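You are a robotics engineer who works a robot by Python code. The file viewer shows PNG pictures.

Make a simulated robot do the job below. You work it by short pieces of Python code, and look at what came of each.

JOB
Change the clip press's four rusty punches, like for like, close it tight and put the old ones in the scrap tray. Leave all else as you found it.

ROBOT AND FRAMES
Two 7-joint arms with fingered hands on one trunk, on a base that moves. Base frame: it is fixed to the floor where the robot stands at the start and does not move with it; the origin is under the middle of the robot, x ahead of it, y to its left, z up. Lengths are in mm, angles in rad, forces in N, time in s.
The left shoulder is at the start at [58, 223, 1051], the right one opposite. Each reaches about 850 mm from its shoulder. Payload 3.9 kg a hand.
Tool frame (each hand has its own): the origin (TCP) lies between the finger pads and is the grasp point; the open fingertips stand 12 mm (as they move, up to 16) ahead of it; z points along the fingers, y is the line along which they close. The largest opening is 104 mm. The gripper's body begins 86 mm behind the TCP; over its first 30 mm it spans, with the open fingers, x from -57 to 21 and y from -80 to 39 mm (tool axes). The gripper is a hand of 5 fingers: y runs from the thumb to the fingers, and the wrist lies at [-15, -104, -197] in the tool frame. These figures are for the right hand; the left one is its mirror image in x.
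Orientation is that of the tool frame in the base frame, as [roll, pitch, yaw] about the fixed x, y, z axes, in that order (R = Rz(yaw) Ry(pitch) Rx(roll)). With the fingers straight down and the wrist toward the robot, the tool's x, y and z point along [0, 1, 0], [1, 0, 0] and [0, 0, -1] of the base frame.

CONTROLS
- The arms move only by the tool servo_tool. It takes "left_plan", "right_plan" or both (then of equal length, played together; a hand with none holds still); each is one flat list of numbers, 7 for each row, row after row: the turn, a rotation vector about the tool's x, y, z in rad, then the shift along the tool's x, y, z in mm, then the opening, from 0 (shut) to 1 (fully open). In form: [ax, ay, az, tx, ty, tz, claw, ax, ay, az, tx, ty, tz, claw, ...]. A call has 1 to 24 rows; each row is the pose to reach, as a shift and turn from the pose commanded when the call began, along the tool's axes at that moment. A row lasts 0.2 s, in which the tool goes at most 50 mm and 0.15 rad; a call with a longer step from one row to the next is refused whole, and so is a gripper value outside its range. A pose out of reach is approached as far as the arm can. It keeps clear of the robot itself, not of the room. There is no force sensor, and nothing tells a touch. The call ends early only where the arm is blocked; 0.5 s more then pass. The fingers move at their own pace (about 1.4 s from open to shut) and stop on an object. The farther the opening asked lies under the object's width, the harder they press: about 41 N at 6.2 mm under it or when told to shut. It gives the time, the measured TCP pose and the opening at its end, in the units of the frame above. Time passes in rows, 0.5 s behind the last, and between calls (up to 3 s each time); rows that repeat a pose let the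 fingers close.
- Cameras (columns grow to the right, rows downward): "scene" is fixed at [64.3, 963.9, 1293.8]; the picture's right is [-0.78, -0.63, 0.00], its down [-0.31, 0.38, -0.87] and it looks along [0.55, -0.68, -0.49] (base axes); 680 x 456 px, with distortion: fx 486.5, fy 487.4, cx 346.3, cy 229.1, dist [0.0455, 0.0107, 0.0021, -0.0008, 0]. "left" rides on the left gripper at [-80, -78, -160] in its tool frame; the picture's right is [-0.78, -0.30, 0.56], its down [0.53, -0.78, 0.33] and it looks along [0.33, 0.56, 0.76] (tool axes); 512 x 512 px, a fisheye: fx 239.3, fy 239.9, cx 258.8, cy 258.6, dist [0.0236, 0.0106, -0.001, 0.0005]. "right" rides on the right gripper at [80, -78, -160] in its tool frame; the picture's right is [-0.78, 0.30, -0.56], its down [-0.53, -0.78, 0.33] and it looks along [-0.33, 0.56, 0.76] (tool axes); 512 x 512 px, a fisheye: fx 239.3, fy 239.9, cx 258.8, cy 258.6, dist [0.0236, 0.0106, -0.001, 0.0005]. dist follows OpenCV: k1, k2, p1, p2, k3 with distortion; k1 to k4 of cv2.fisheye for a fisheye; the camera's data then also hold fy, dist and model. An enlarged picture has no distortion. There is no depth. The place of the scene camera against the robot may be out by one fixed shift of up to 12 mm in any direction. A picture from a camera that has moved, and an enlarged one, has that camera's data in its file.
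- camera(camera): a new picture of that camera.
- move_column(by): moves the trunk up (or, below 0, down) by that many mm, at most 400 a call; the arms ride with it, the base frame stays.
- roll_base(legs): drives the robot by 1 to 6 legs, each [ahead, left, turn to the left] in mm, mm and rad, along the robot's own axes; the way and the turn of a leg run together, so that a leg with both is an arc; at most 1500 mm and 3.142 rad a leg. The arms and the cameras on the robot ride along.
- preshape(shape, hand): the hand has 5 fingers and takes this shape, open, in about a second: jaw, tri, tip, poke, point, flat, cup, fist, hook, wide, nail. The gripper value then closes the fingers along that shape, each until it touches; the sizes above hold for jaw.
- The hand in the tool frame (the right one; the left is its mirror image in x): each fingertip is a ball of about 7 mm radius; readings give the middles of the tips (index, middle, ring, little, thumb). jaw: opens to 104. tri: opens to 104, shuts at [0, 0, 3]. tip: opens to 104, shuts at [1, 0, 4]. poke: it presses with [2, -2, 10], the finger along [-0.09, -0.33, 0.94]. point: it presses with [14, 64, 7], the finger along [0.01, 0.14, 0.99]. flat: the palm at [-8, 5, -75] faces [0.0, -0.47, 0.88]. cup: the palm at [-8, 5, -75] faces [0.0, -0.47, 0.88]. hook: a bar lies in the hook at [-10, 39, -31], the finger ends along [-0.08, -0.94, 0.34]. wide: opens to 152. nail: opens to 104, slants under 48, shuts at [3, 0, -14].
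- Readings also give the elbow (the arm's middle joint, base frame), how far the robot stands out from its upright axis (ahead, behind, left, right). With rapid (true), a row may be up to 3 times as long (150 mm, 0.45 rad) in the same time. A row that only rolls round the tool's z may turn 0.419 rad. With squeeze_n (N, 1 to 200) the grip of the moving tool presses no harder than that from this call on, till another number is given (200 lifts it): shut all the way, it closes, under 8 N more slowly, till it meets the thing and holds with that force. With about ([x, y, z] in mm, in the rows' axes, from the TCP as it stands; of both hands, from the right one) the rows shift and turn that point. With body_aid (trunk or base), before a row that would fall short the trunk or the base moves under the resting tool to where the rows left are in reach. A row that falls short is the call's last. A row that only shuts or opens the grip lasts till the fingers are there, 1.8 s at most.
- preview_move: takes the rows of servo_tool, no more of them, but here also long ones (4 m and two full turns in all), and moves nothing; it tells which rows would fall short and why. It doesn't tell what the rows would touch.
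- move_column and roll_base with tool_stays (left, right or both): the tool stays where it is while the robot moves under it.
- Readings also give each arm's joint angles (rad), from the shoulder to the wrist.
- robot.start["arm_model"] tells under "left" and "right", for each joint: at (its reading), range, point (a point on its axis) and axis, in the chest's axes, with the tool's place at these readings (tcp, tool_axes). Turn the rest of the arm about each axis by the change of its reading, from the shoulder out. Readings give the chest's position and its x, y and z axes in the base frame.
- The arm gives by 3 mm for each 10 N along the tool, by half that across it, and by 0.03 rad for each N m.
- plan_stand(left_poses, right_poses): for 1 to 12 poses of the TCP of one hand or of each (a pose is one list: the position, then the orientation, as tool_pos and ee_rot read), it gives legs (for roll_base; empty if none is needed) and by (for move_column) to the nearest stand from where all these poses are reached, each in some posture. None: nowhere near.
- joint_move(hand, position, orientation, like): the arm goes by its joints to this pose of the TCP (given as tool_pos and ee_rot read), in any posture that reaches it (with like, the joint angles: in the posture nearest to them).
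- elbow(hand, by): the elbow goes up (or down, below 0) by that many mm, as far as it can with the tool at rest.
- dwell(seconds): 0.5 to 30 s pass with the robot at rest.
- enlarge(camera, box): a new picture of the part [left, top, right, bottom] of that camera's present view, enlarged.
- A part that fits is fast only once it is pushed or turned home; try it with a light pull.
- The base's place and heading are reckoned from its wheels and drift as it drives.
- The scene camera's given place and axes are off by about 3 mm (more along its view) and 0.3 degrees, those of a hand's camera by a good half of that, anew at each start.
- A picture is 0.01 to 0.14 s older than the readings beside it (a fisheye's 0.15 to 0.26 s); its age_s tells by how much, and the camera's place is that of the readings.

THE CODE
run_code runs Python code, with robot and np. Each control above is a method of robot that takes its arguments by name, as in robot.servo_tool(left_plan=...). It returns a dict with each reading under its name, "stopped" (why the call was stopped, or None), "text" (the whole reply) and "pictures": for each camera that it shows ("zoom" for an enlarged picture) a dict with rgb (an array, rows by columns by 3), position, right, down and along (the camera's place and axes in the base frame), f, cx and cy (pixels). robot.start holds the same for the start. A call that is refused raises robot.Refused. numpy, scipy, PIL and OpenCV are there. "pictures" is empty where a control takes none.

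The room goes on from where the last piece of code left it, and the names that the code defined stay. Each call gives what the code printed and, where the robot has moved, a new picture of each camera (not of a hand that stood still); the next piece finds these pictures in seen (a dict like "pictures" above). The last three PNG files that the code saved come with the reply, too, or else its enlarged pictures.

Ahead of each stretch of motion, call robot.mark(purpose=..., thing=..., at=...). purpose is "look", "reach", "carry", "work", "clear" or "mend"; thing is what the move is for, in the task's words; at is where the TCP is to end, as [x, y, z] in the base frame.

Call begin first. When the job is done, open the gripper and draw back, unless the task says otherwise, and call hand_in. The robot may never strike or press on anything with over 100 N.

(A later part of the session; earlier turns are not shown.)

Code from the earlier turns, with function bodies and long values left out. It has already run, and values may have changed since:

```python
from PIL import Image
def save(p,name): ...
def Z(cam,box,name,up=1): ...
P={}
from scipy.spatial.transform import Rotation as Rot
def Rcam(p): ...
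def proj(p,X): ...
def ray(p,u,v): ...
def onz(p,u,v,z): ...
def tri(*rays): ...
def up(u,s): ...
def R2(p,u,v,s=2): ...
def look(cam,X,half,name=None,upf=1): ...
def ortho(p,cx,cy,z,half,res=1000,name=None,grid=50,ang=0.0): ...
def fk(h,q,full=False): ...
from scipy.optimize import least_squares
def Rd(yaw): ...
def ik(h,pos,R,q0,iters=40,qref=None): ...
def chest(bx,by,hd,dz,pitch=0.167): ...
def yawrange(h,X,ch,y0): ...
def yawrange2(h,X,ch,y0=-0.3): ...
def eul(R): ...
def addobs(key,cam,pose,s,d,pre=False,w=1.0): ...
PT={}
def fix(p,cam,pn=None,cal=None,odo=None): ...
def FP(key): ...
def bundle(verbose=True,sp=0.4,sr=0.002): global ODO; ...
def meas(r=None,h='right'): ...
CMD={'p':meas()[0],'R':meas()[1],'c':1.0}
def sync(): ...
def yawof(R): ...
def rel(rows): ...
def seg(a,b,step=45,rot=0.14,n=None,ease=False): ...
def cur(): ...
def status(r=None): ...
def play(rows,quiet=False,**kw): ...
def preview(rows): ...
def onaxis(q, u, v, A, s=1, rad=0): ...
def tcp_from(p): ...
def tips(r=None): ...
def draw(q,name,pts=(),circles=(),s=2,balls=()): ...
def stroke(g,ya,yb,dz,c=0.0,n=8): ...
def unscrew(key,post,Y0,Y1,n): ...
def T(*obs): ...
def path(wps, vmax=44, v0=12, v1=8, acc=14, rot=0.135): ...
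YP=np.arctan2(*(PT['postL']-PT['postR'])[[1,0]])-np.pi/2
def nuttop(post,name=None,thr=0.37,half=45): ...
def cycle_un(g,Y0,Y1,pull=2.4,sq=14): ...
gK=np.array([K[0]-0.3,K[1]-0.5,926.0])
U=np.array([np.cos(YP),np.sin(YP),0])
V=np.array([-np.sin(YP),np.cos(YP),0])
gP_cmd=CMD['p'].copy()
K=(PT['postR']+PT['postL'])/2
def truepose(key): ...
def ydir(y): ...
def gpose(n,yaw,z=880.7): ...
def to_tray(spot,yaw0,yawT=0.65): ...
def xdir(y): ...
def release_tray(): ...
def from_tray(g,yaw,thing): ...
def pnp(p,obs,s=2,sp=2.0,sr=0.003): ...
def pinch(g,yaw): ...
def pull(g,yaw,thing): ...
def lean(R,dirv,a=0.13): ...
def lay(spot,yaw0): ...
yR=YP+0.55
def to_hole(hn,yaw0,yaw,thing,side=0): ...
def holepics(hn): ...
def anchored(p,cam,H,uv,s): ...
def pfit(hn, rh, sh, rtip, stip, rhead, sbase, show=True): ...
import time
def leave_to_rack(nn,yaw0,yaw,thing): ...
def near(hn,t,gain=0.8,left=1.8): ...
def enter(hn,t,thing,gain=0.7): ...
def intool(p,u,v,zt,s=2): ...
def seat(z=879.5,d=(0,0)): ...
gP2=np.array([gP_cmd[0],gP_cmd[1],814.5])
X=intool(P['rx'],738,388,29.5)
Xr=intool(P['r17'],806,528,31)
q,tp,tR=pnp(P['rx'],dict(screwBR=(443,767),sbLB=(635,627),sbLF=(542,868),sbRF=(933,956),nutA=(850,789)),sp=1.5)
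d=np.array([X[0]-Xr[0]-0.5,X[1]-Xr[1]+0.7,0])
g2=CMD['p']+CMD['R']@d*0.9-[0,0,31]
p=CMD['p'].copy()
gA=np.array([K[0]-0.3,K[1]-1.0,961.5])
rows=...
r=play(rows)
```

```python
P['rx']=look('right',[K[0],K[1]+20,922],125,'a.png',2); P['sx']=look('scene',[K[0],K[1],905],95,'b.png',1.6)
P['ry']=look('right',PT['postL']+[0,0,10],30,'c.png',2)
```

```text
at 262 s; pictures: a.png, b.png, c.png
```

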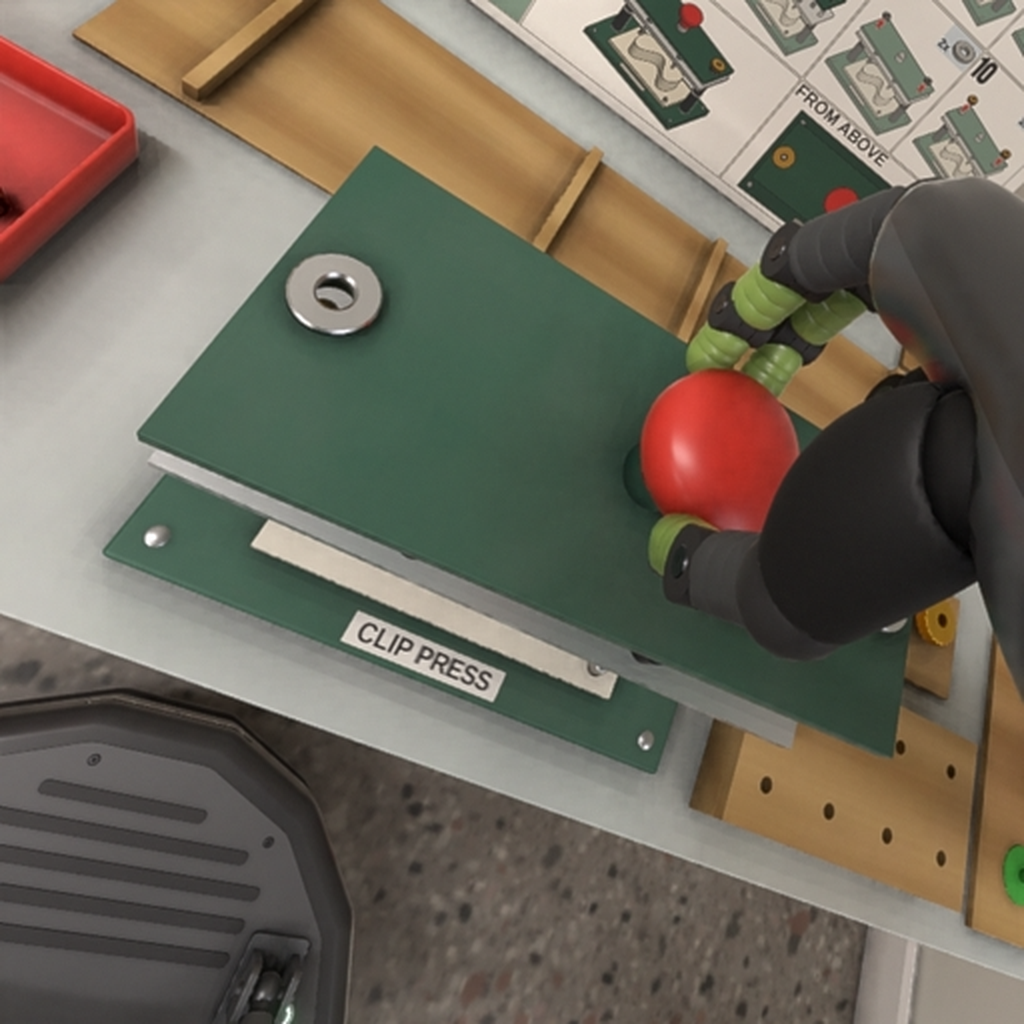

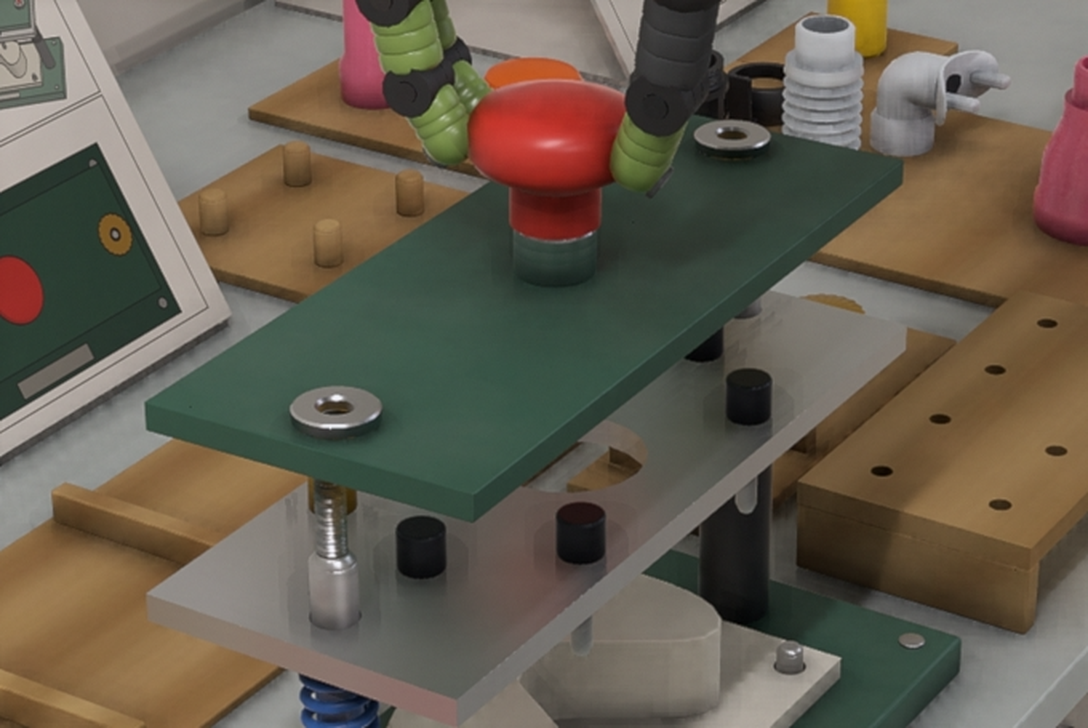

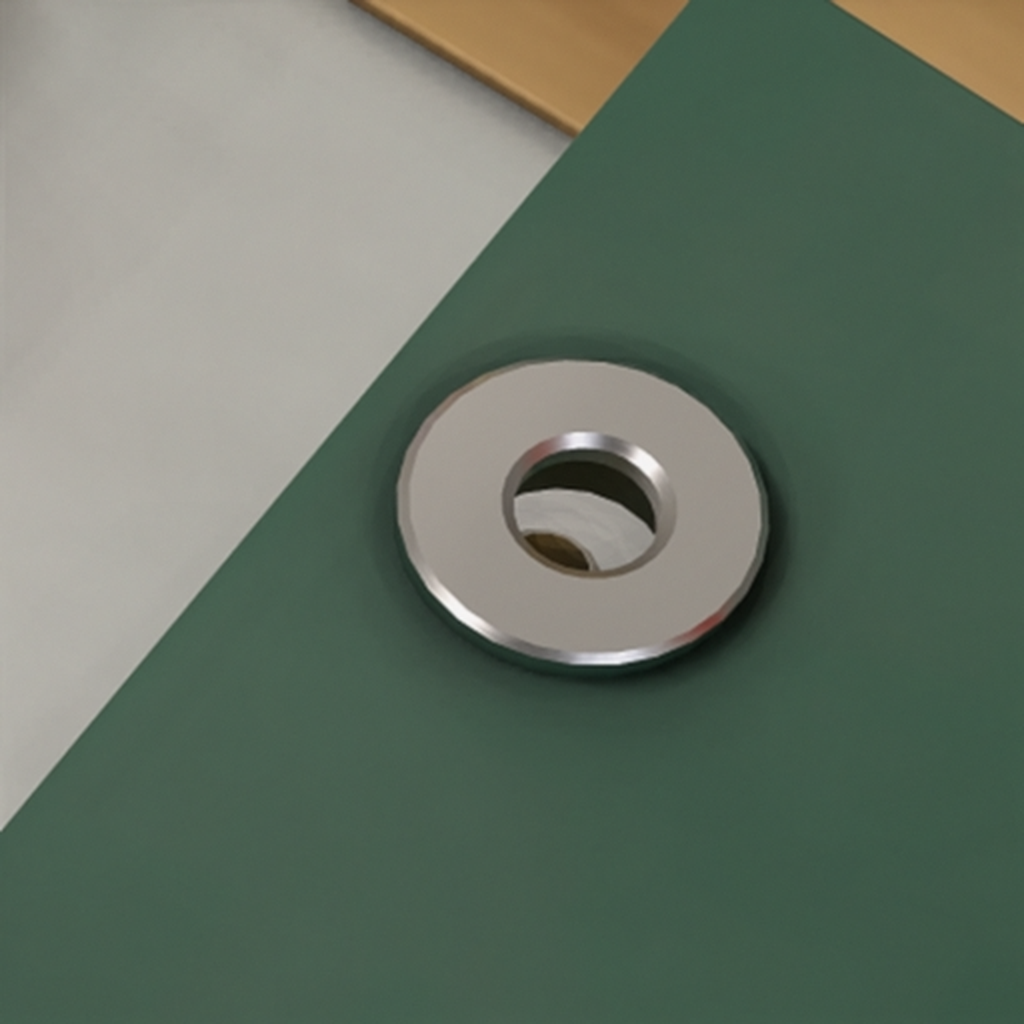

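```python
q0=fix(P['s_plate0'],'scene')
MOD={'FL':onz(q0,up(456,1.6),up(596,1.6),887.2),'BL':onz(q0,up(141,1.6),up(491,1.6),887.2),'FR':onz(q0,up(912,1.6),up(227,1.6),887.2),
     'wL':onz(q0,up(330,1.6),up(503,1.6),891.2),'wR':onz(q0,up(743,1.6),up(200,1.6),891.2)}
for k in MOD: print(k,MOD[k])
print(PT['topFL'],PT['topBL'],PT['topFR'],PT['postL'],PT['postR'])
MOD.update(FL=PT['topFL']+[0,0,.4],BL=PT['topBL']+[0,0,.4],FR=PT['topFR']+[0,0,.4],wL=np.r_[PT['postL'][:2],891.2],wR=np.r_[PT['postR'][:2],891.2])
C0=np.array([K[0],K[1],887.])
def platefit(qr,ro,qs,so):
    def f(x):
        e=[]
        for q,s,ob in ((qr,2,ro),(qs,1.6,so)):
            for n,uv in ob.items():
                X=C0+x[:3]+Rot.from_rotvec(x[3:]).apply(MOD[n]-C0); o,d=ray(q,up(uv[0],s),up(uv[1],s)); e+=list(np.cross(X-o,d))
        return np.array(e)
    s=least_squares(f,np.r_[0,0,30,0,0,0],x_scale=[1,1,1,.01,.01,.01]); x=s.x
    print('shift',x[:3],'rot mrad',x[3:]*1000,'about U,V',(x[3:]@U*1000).round(1),(x[3:]@V*1000).round(1),'res',np.abs(s.fun).max().round(2))
    for n in ('wL','wR'): print(n,C0+x[:3]+Rot.from_rotvec(x[3:]).apply(MOD[n]-C0)-MOD[n])
    return x
qr,tp,tR=pnp(P['rx'],dict(screwFL=(157,536),screwFR=(646,740),hole0=(766,785),hole1=(829,811),hole2=(887,836),hole3=(941,858)),sp=1.0)
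x=platefit(qr,dict(FL=(138,436),BL=(375,146),FR=(892,757),wL=(334,293)),fix(P['sx'],'scene'),dict(FL=(474,494),BL=(146,401),FR=(903,159),wL=(336,408),wR=(732,134)))
# direct: washer and post tip in the close view
qy=dict(P['ry']); qy.update({k:qr[k] for k in ('position','right','down','along')})
w=onz(qy,up(585,2),up(506,2),891.2+x[2]); print('washer',w-PT['postL'],'post tip px',(proj(qy,PT['postL'])+.5)*2-.5)
```

```text
FL [491.71 488.22 887.2 ]
BL [584.38 499.92 887.2 ]
FR [521.96 255.07 887.2 ]
wL [539.27 479.95 891.2 ]
wR [565.48 277.65 891.2 ]
[492.09 488.08 886.86] [584.54 500.1  886.73] [521.38 254.77 886.4 ] [540.27 478.74 908.97] [565.82 276.76 908.83]
pnp rms 0.09658165695477276 true-cmd [ 2.18  1.06 -0.48] rot [ 2.04 -0.51  6.25]
shift [ 1.74 -1.79 32.98] rot mrad [21.69  4.54 33.67] about U,V 22.1 1.8 res 0.76
wL [-1.63 -2.39 35.23]
wR [ 5.15 -1.37 30.73]
washer [ 0.31 -1.2  15.21] post tip px [538.59 573.44]
at 262 s; pictures: none, as the robot has not moved
```

```python
MOD['wL'][2]=MOD['wR'][2]=890.6
def platecorr(x,dz,gain=1.0):
    c=C0+x[:3]; dR=Rot.from_rotvec(-gain*x[3:]).as_matrix()
    return c+dR@(CMD['p']-c)+[-gain*x[0],-gain*x[1],dz],dR@CMD['R']
pn,Rn=platecorr(x,-1.5,0.9)
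r=play(seg(cur(),(pn,Rn,.2),n=2)); time.sleep(1.5)
P['rx']=look('right',[K[0],K[1]+20,922],125,'a.png',2); P['sx']=look('scene',[K[0],K[1],905],95,'b.png',1.6)
P['ry']=look('right',PT['postL']+[0,0,10],30,'c.png',2)
```

```text
t 262.8 pos [551.8 380.1 959.1] yaw 0.102 err [ 0.62  0.83 -0.87] rot err(mrad) [-1.  1.  6.] w 34.8 stopped None
at 263 s; pictures: scene, a.png, b.png, c.png
```

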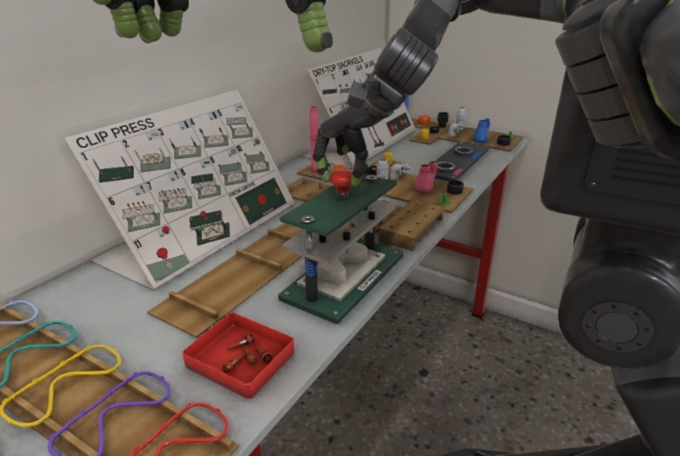

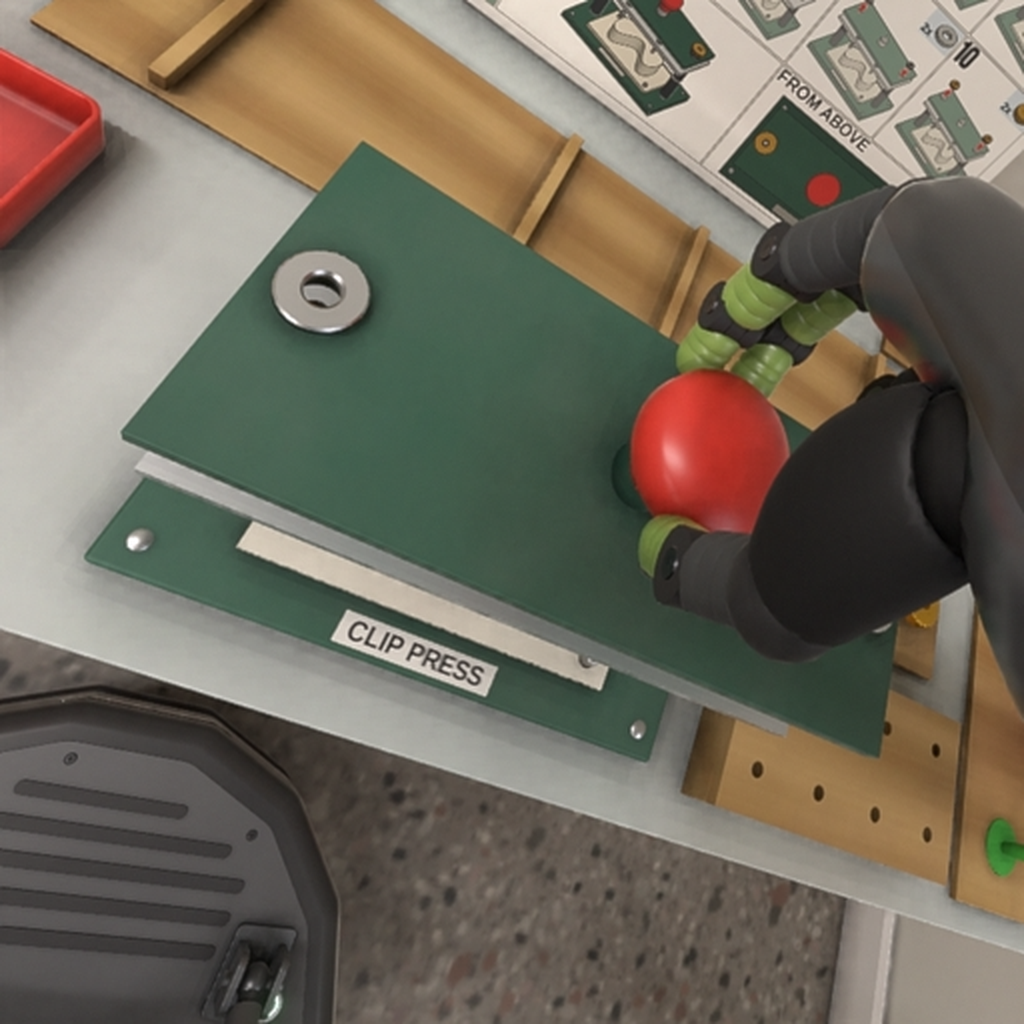

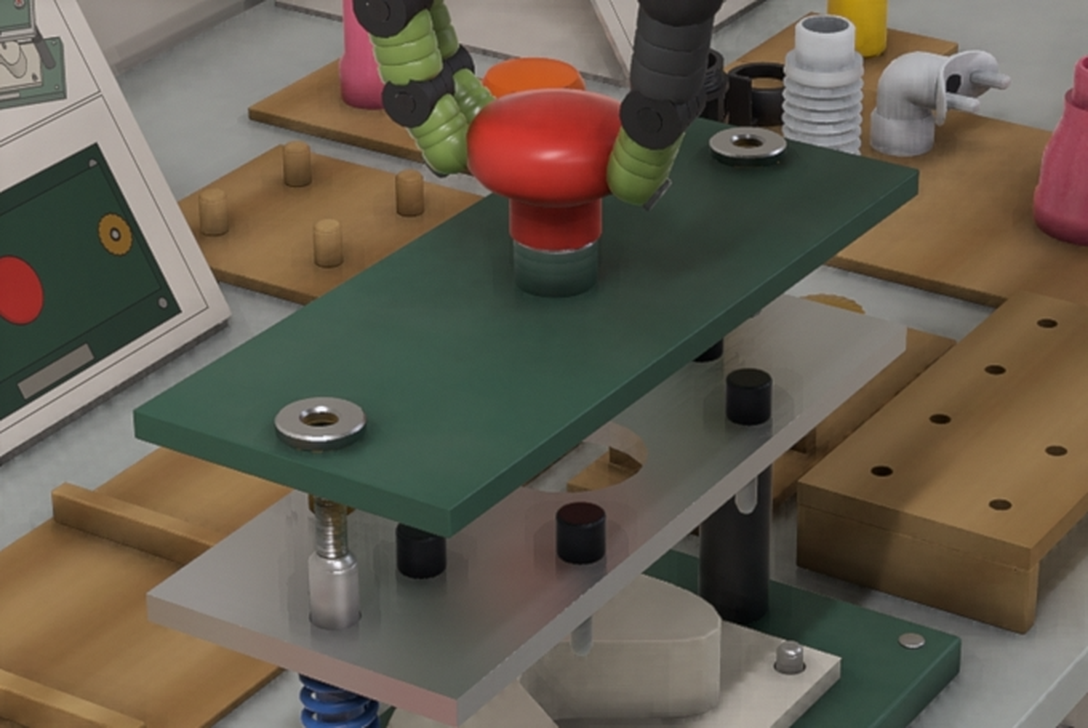

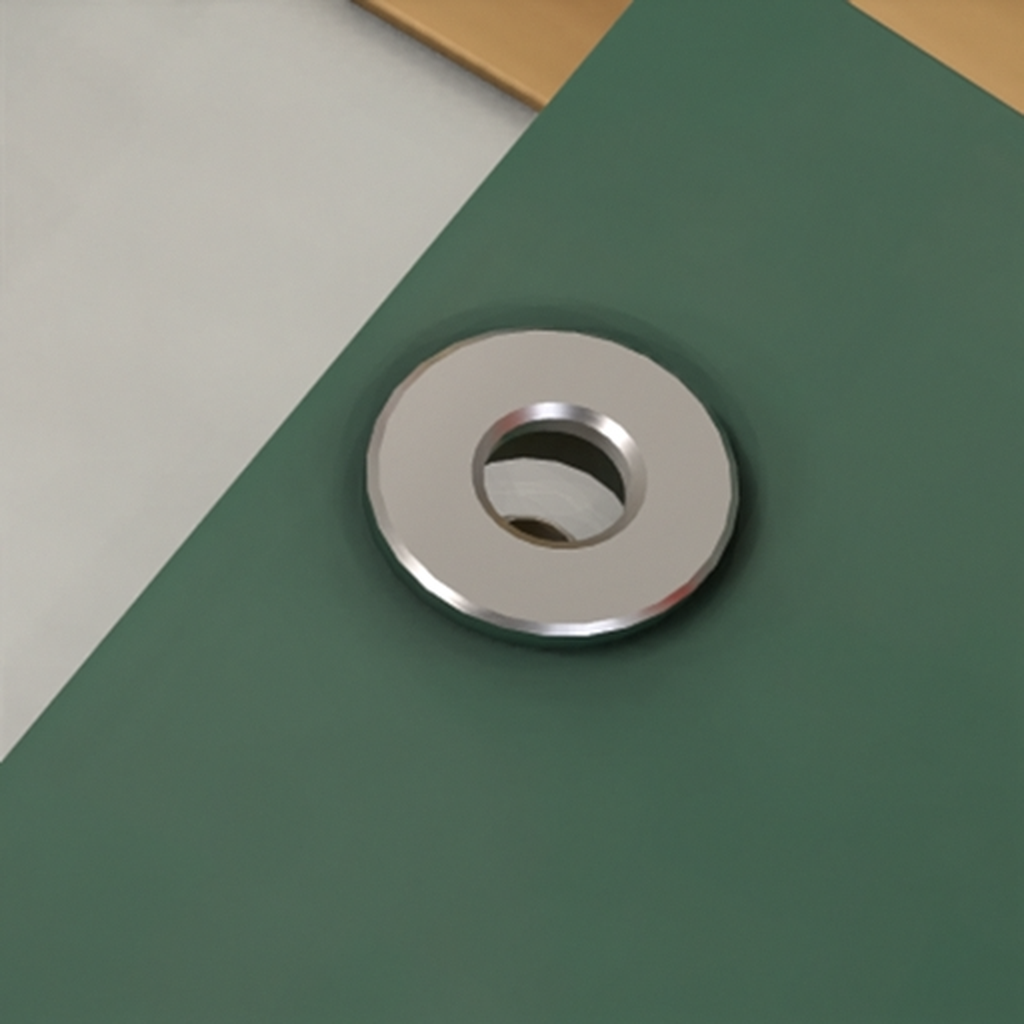

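```python
qr,tp,tR=pnp(P['rx'],dict(screwFL=(140,540),screwFR=(638,729),hole0=(757,769),hole1=(819,793),hole2=(875,815),hole3=(927,834)),sp=1.0)
qs=fix(P['sx'],'scene')
x=platefit(qr,dict(FL=(122,434),BL=(363,142),FR=(880,757),wL=(321,291)),qs,dict(FL=(449,510),BL=(134,412),FR=(918,170),wL=(320,419),wR=(748,142)))
qy=dict(P['ry']); qy.update({k:qr[k] for k in ('position','right','down','along')})
print('post tip px',(proj(qy,PT['postL'])+.5)*2-.5)
print('washer L tri',tri(ray(qy,up(555,2),up(476,2)),ray(qs,up(320,1.6),up(419,1.6)))[0]-PT['postL'])
# where the washers would be seen if straight over the posts
for n,uv in (('wL',(320,419)),('wR',(748,142))):
    print(n,onaxis(qs,uv[0],uv[1],MOD[n],1.6))
```

```text
pnp rms 0.16918997050456955 true-cmd [2.01 0.45 0.07] rot [-0.2   2.15  5.67]
shift [-0.06  0.11 31.45] rot mrad [ 6.69  4.71 -5.35] about U,V 7.2 3.8 res 1.05
wL [ 0.5   0.15 32.19]
wR [-0.58  0.02 30.72]
post tip px [523.69 561.46]
washer L tri [ 1.2   0.85 14.27]
wL (np.float64(923.5), 1.6)
wR (np.float64(921.0), -1.1)
at 263 s; pictures: none, as the robot has not moved
```

```python
robot.mark(purpose='work',thing='top plate',at=[K[0],K[1],926])
x2=x.copy(); x2[5]=-0.008; x2[:2]=[0.1,0.3]
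pn,Rn=platecorr(x2,-2.5,1.0)
r=play([(pn,Rn,.2),(pn-[0,0,3],Rn,.2),(pn-[0,0,6],Rn,.2)]); time.sleep(1.5)
P['sx']=look('scene',[K[0],K[1],905],95,'b.png',1.6); P['sy']=look('scene',PT['postR'],25,'a.png',1.6)
P['ry']=look('right',PT['postL']+[0,0,3],30,'c.png',2)
```

```text
t 264.1 pos [550.5 380.1 950.6] yaw 0.110 err [-0.37  0.87 -0.85] rot err(mrad) [1. 0. 6.] w 34.8 stopped None
at 264 s; pictures: scene, right, b.png, a.png, c.png
```

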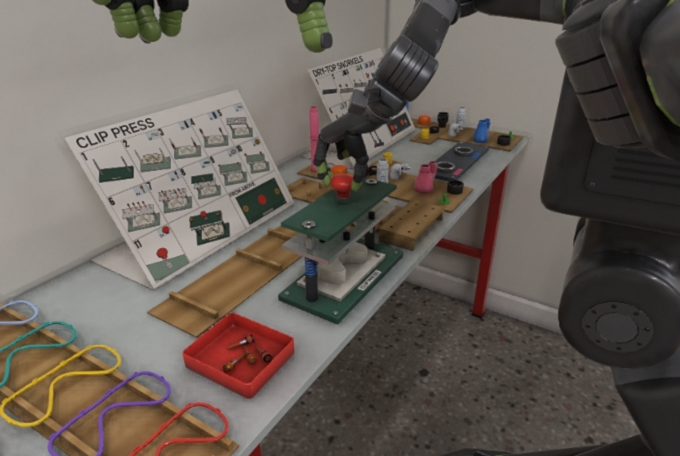

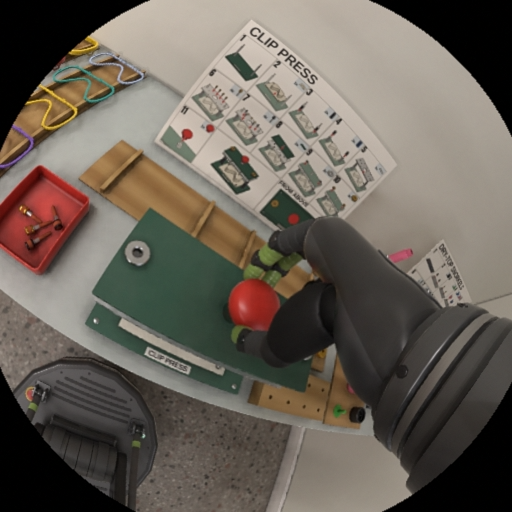

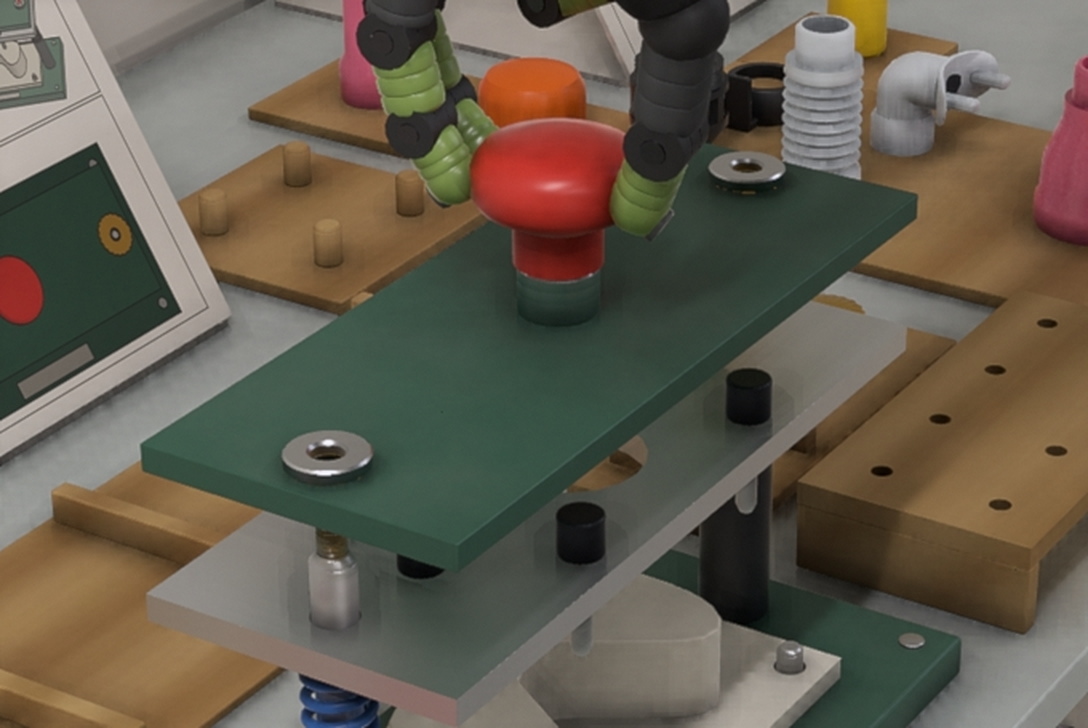

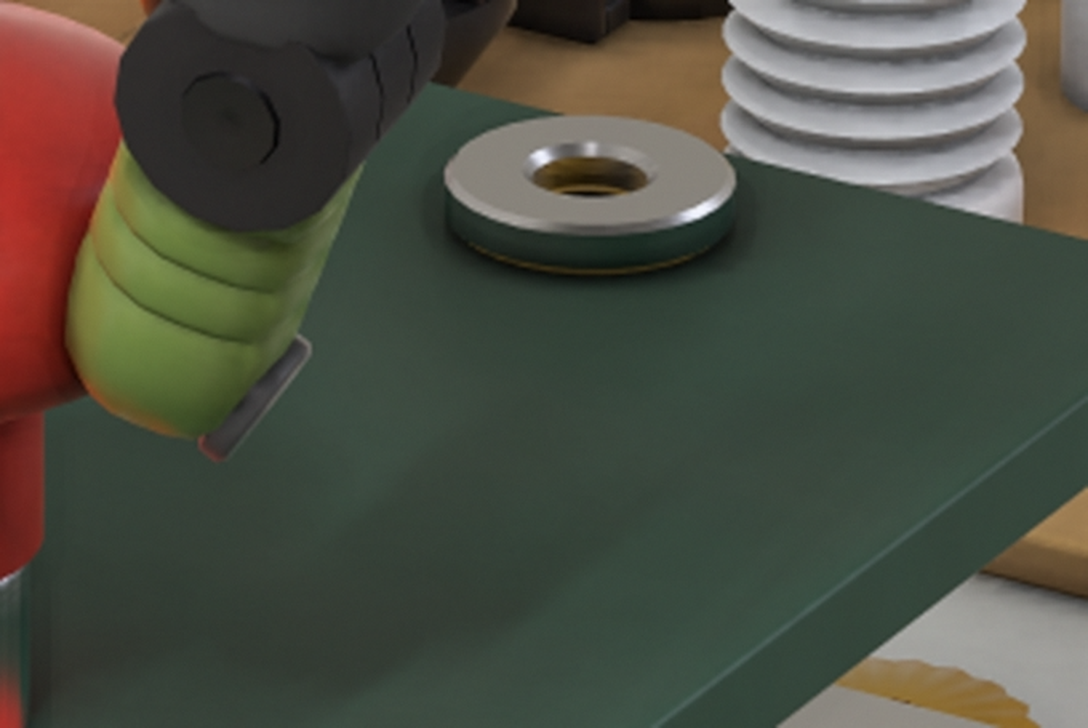

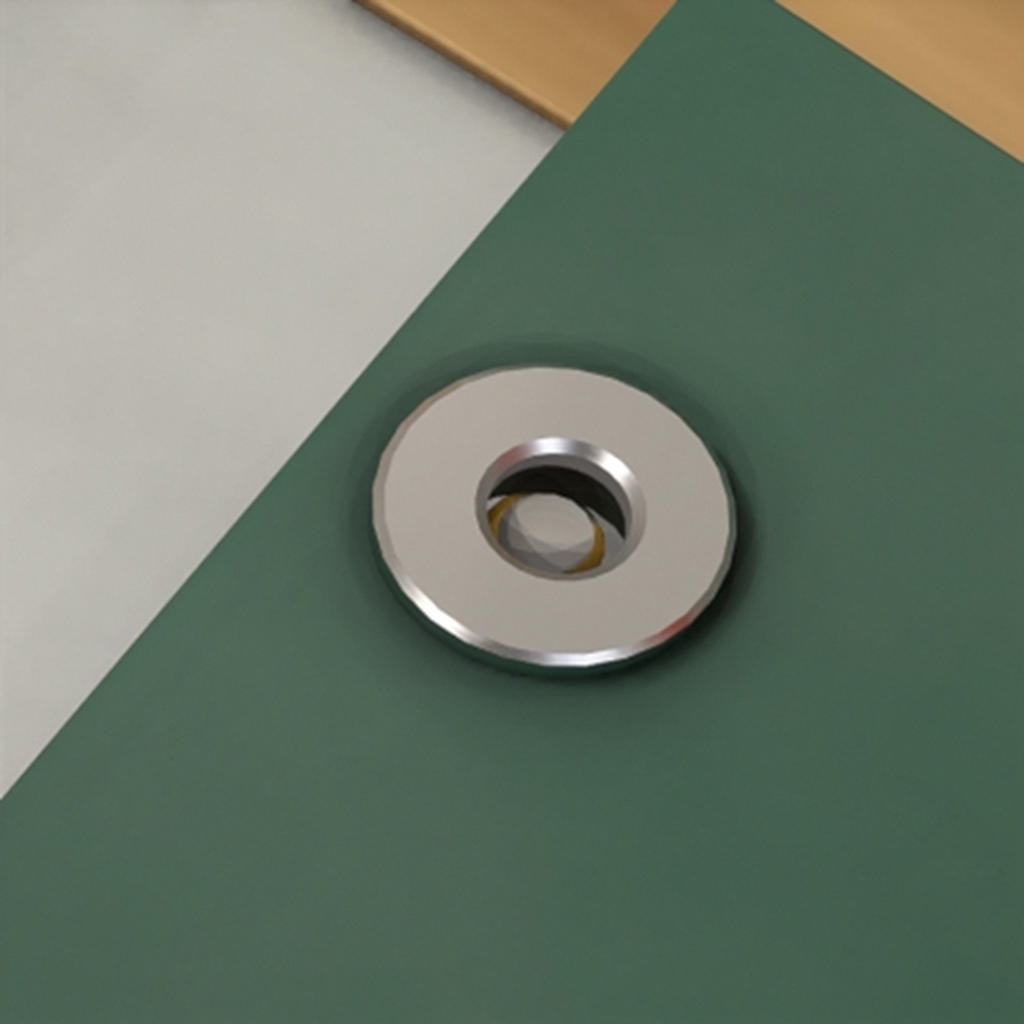

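```python
print(CMD)
print(status())
import inspect
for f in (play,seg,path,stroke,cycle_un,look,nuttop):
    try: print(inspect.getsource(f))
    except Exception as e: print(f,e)
a=look('scene',[553,378,905],150,'a',1.6)
b=look('right',[540,479,905],100,'b',2)
```

```text
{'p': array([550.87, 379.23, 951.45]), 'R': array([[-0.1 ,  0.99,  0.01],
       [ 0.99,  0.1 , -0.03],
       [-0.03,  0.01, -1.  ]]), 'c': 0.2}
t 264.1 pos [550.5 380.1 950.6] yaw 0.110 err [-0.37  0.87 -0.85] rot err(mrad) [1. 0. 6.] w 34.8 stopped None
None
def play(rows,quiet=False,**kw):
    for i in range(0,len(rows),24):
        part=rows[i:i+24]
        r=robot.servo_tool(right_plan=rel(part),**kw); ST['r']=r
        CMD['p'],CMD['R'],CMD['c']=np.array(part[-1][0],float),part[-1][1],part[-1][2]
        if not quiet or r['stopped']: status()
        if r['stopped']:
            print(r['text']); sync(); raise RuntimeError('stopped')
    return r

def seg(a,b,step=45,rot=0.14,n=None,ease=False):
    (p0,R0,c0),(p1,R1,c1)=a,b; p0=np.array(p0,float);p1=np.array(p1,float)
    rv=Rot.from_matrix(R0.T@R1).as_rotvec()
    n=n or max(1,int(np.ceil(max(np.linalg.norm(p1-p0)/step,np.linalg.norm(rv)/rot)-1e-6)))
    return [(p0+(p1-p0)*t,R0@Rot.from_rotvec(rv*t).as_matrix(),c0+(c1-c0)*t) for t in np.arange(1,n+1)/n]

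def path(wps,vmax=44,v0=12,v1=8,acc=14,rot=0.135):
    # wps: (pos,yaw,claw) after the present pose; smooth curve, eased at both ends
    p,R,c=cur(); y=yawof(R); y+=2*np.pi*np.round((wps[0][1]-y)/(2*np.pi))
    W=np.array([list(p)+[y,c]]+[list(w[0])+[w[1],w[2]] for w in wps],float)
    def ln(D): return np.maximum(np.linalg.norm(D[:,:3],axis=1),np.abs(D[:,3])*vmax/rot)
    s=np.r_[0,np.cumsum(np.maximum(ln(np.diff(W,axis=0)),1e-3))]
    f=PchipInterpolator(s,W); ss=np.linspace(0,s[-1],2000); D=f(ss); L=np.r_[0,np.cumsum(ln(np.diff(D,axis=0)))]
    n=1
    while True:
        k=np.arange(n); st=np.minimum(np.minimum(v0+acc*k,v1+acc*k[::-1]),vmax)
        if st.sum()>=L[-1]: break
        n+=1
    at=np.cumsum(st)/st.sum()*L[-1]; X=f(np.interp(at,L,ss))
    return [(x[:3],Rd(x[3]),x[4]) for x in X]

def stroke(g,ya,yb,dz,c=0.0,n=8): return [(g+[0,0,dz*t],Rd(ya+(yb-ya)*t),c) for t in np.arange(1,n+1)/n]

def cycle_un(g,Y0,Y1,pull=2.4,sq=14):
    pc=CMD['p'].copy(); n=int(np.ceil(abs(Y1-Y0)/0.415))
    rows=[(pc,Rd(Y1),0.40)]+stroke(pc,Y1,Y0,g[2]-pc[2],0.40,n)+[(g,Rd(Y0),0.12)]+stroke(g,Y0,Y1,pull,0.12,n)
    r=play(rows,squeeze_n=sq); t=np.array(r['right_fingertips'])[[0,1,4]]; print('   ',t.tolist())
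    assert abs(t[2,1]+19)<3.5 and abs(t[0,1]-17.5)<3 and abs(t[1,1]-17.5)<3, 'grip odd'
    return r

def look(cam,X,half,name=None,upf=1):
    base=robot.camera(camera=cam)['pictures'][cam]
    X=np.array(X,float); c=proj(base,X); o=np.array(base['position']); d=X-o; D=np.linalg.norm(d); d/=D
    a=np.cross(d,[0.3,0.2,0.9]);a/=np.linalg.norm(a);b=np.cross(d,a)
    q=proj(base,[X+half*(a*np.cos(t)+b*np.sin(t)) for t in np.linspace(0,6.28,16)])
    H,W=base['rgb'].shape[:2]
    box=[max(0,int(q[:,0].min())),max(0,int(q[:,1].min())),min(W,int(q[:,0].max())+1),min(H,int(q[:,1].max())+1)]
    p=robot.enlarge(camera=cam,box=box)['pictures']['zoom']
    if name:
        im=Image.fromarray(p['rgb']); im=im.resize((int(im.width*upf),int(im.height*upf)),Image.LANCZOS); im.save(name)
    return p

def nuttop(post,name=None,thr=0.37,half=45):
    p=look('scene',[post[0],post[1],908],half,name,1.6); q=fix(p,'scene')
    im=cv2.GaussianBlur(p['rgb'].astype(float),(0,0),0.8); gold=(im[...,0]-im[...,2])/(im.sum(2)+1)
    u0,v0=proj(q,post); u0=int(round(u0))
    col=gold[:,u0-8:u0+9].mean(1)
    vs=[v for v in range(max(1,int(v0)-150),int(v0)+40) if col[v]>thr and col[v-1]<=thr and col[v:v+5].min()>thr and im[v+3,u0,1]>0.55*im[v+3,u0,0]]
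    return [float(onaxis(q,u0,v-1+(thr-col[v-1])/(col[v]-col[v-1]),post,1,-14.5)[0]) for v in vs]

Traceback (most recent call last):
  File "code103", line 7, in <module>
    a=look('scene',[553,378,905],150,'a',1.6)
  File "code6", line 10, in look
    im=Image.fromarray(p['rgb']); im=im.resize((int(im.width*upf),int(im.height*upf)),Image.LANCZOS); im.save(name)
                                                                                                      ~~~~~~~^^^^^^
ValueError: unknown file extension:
at 264 s; pictures: 501_zoom.png
```

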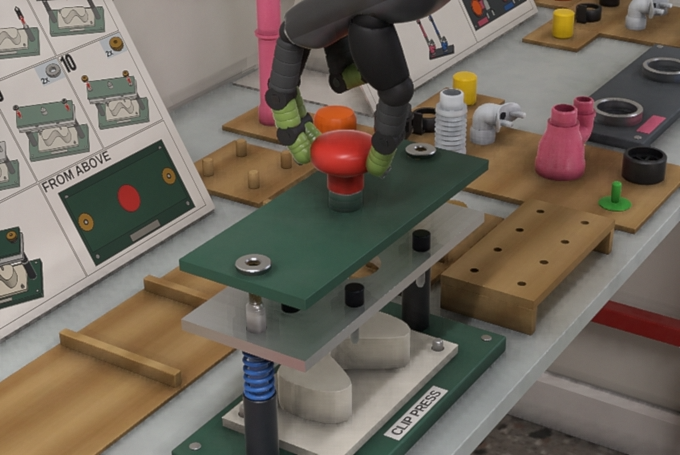

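```python
p0=CMD['p'].copy(); R0=CMD['R'].copy()
robot.mark(purpose='work',thing='top plate',at=[p0[0],p0[1],928])
r=play([(p0+[0,0,-d],R0,0.2) for d in (2,4.5,7,10)])
time.sleep(1.2)
a=look('scene',[540,479,905],45,'a.png',1.6)
b=look('scene',[566,277,905],45,'b.png',1.6)
c=look('scene',[553,378,905],150,'c.png',1.3)
```

```text
t 265.3 pos [550.7 379.7 940.2] yaw 0.113 err [-0.17  0.47 -1.25] rot err(mrad) [-0.  1.  9.] w 34.8 stopped None
at 265 s; pictures: scene, right, a.png, b.png, c.png
```

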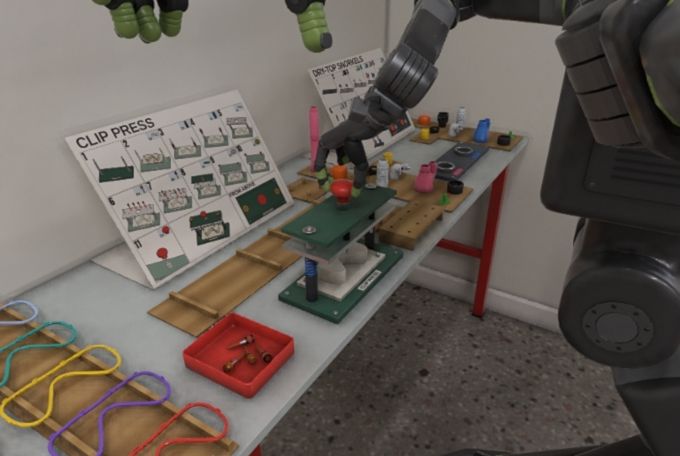

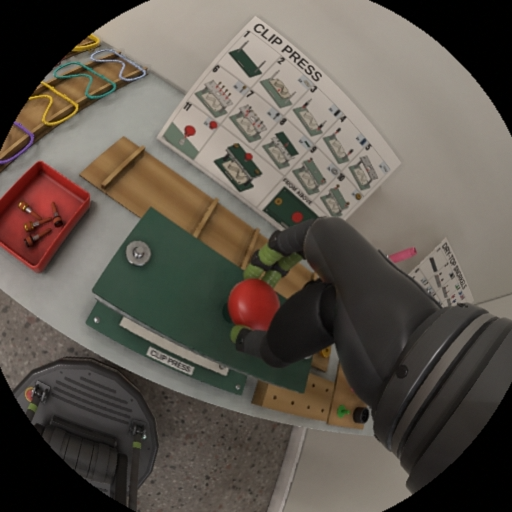

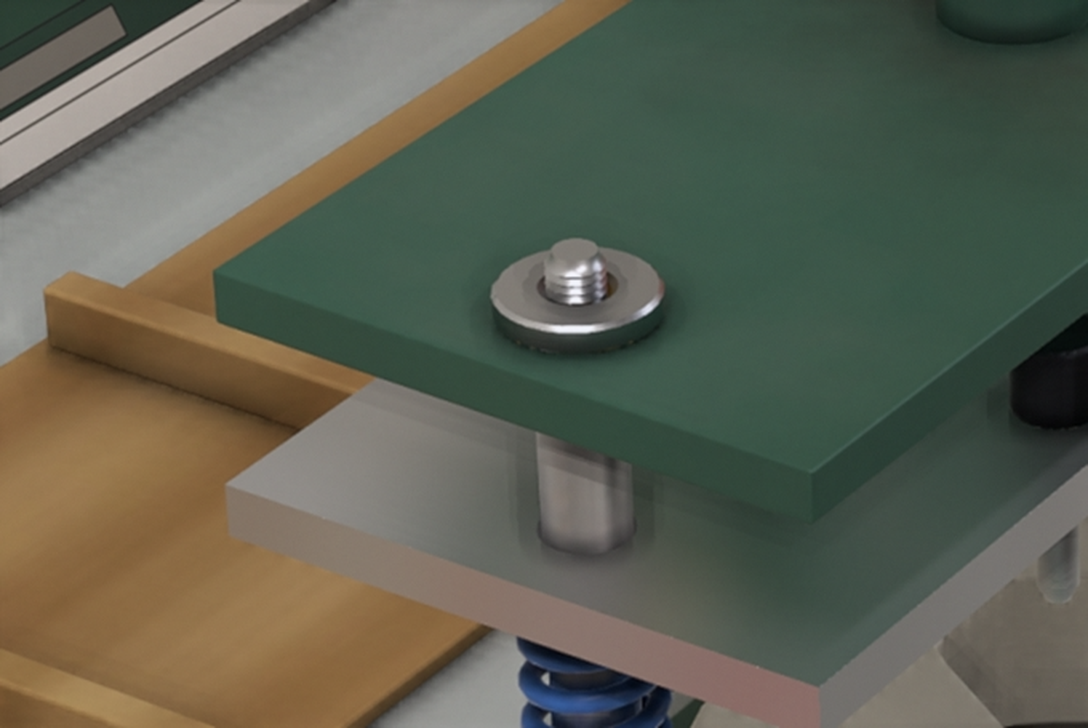

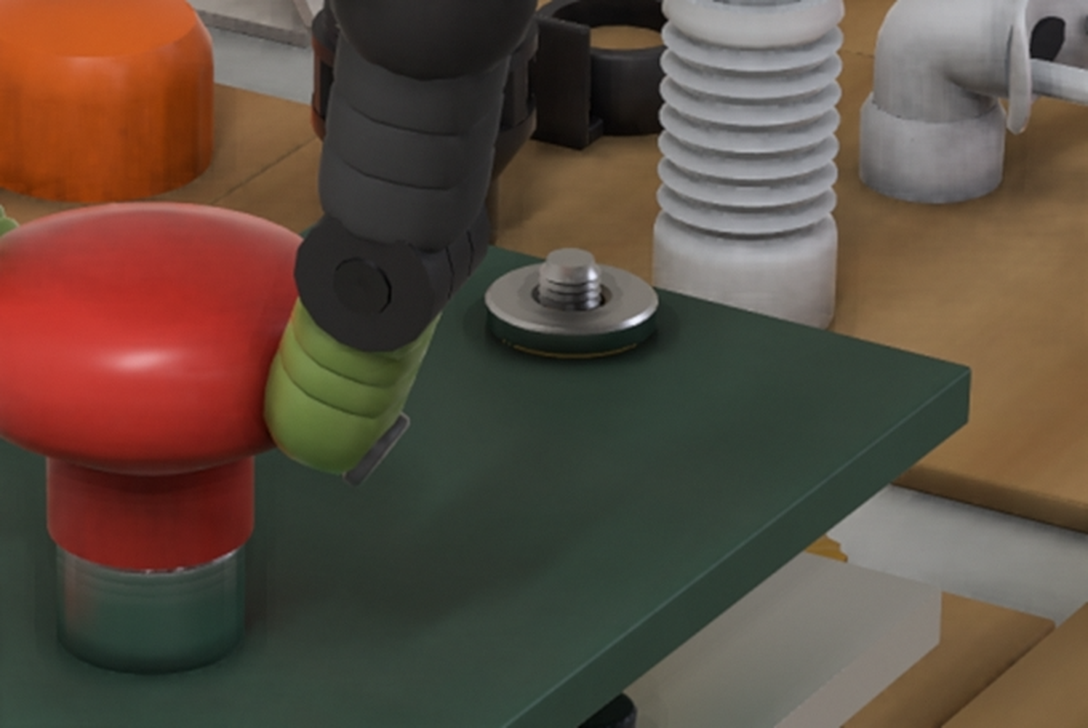

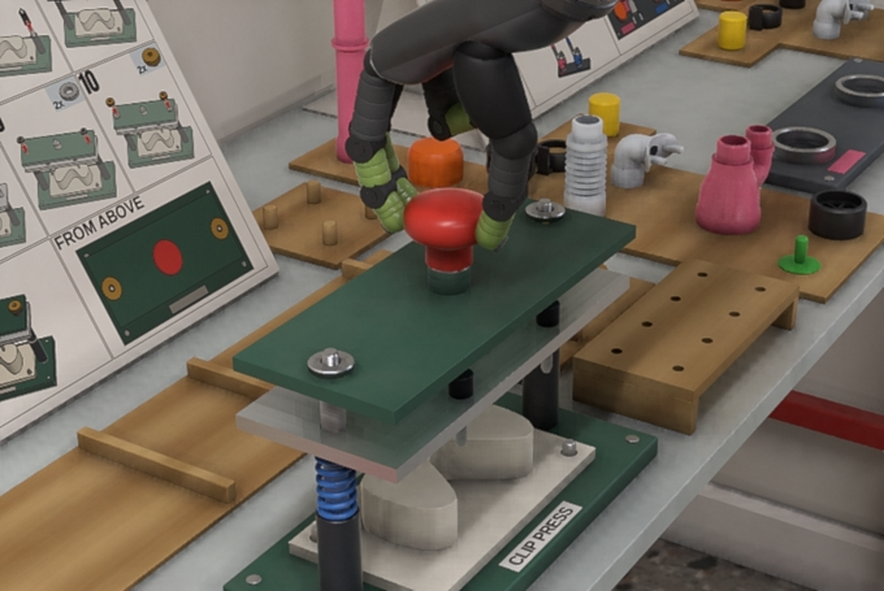

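```python
p1=CMD['p'].copy()
r=play([(np.array([p1[0],p1[1],z]),R0,0.2) for z in (938.5,935.5,932.5,930,928.5)])
time.sleep(1.2)
a=look('scene',[540,479,895],45,'a.png',1.6)
b=look('scene',[566,277,895],45,'b.png',1.6)
c=look('scene',[553,378,885],150,'c.png',1.3)
print(np.array(r['right_fingertips']))
```

```text
t 266.6 pos [550.6 382.  930.6] yaw 0.113 err [-0.27  2.77  2.1 ] rot err(mrad) [ 0. -1.  9.] w 35.2 stopped None
[[  8.3  24.    4.8]
 [ -7.8  26.5   4. ]
 [-25.2  -3.3 -66. ]
 [-36.7  -6.4 -71.7]
 [ -0.2 -27.3   3.3]]
at 267 s; pictures: scene, right, a.png, b.png, c.png
```

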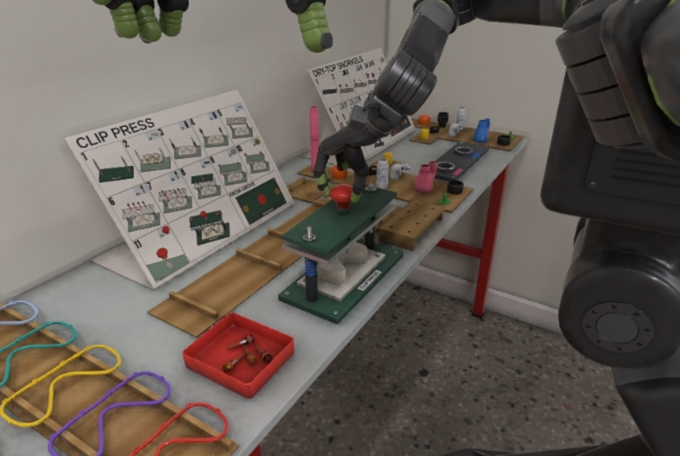

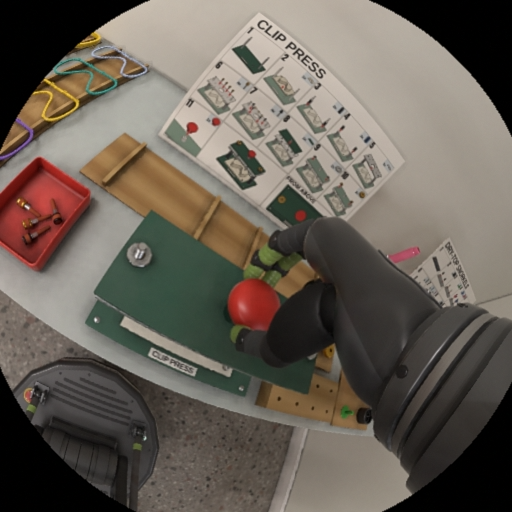

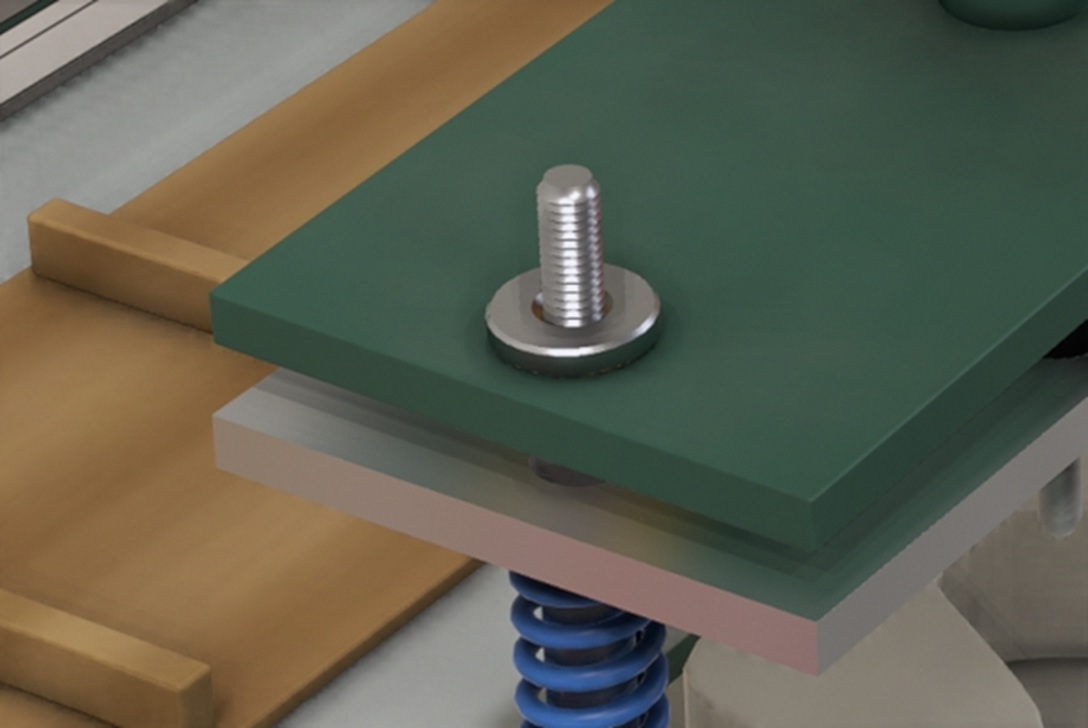

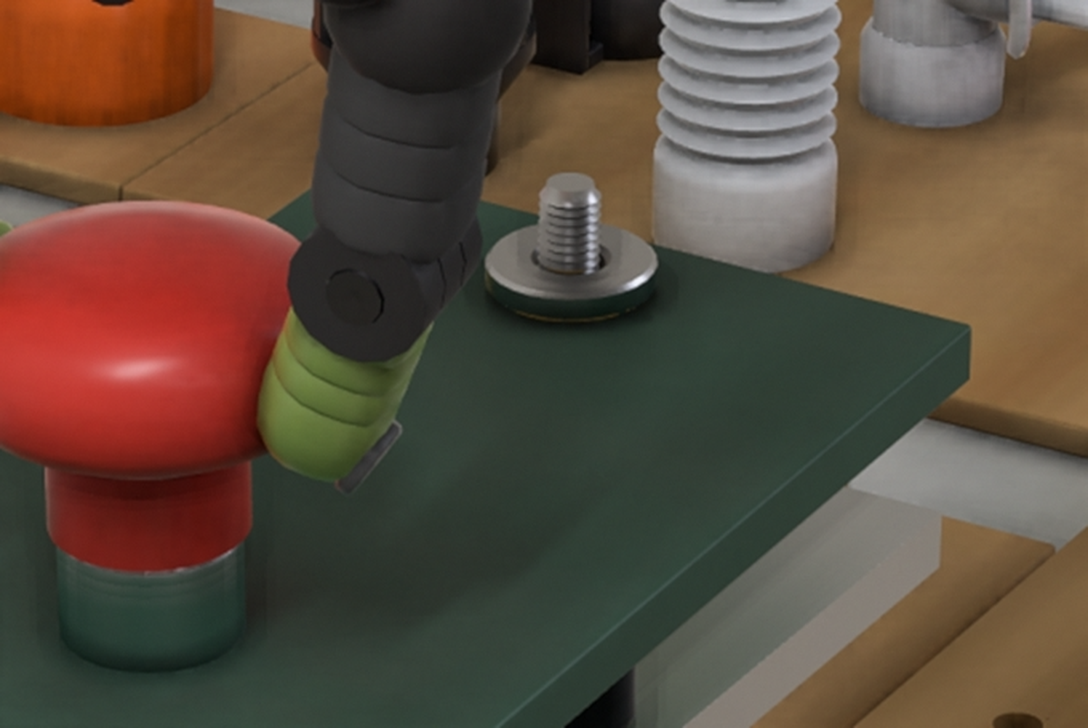

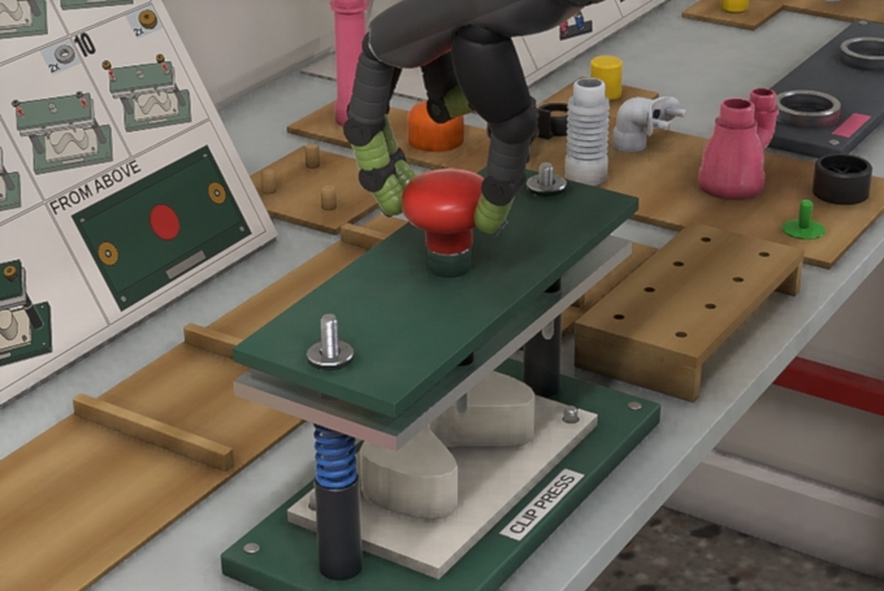

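```python
print(list(P.keys()))
ref=P['sR_tight']; print({k:ref[k] for k in ref if k!='rgb'}, ref['rgb'].shape)
b=look('scene',[566,277,895],45,'b.png',1.6); print({k:b[k] for k in b if k!='rgb'})
up_=lambda p,s:Image.fromarray(p['rgb']).resize((int(p['rgb'].shape[1]*s),int(p['rgb'].shape[0]*s)),Image.LANCZOS)
up_(ref,1.6).save('ref.png')
```

```text
['r1', 'r2', 'l1', 's1', 's2', 'sn', 'st', 'r_up1', 'l_up1', 'r3', 'r4', 'l3', 'r5', 'r6', 'r7', 'sx', 'r8', 'r9', 'r10', 'r11', 'r12', 'rx', 'r13', 's3', 'r14', 'r15', 's4', 'r16', 'sR_tight', 'rNB', 'r17', 's_plate0', 'r_plate0', 's5', 'r18', 'r_rest', 'r19', 's6', 's_hole_gR', 's_hole_gL', 's_hole_fL', 'r_fL', 'r20', 's_hole_fR', 'r_fR', 's7', 'r21', 's8', 'ry', 'sy']
{'position': array([  64.3,  963.9, 1293.8]), 'right': array([-0.78, -0.63,  0.  ]), 'down': array([-0.31,  0.38, -0.87]), 'along': array([ 0.55, -0.68, -0.49]), 'f': 4629.3, 'cx': 119.5, 'cy': 618.2, 'age_s': 0.054} (455, 680, 3)
{'position': array([  64.3,  963.9, 1293.8]), 'right': array([-0.78, -0.63,  0.  ]), 'down': array([-0.31,  0.38, -0.87]), 'along': array([ 0.55, -0.68, -0.49]), 'f': 4629.3, 'cx': 124.0, 'cy': 551.7, 'age_s': 0.089}
at 267 s; pictures: b.png, ref.png
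```

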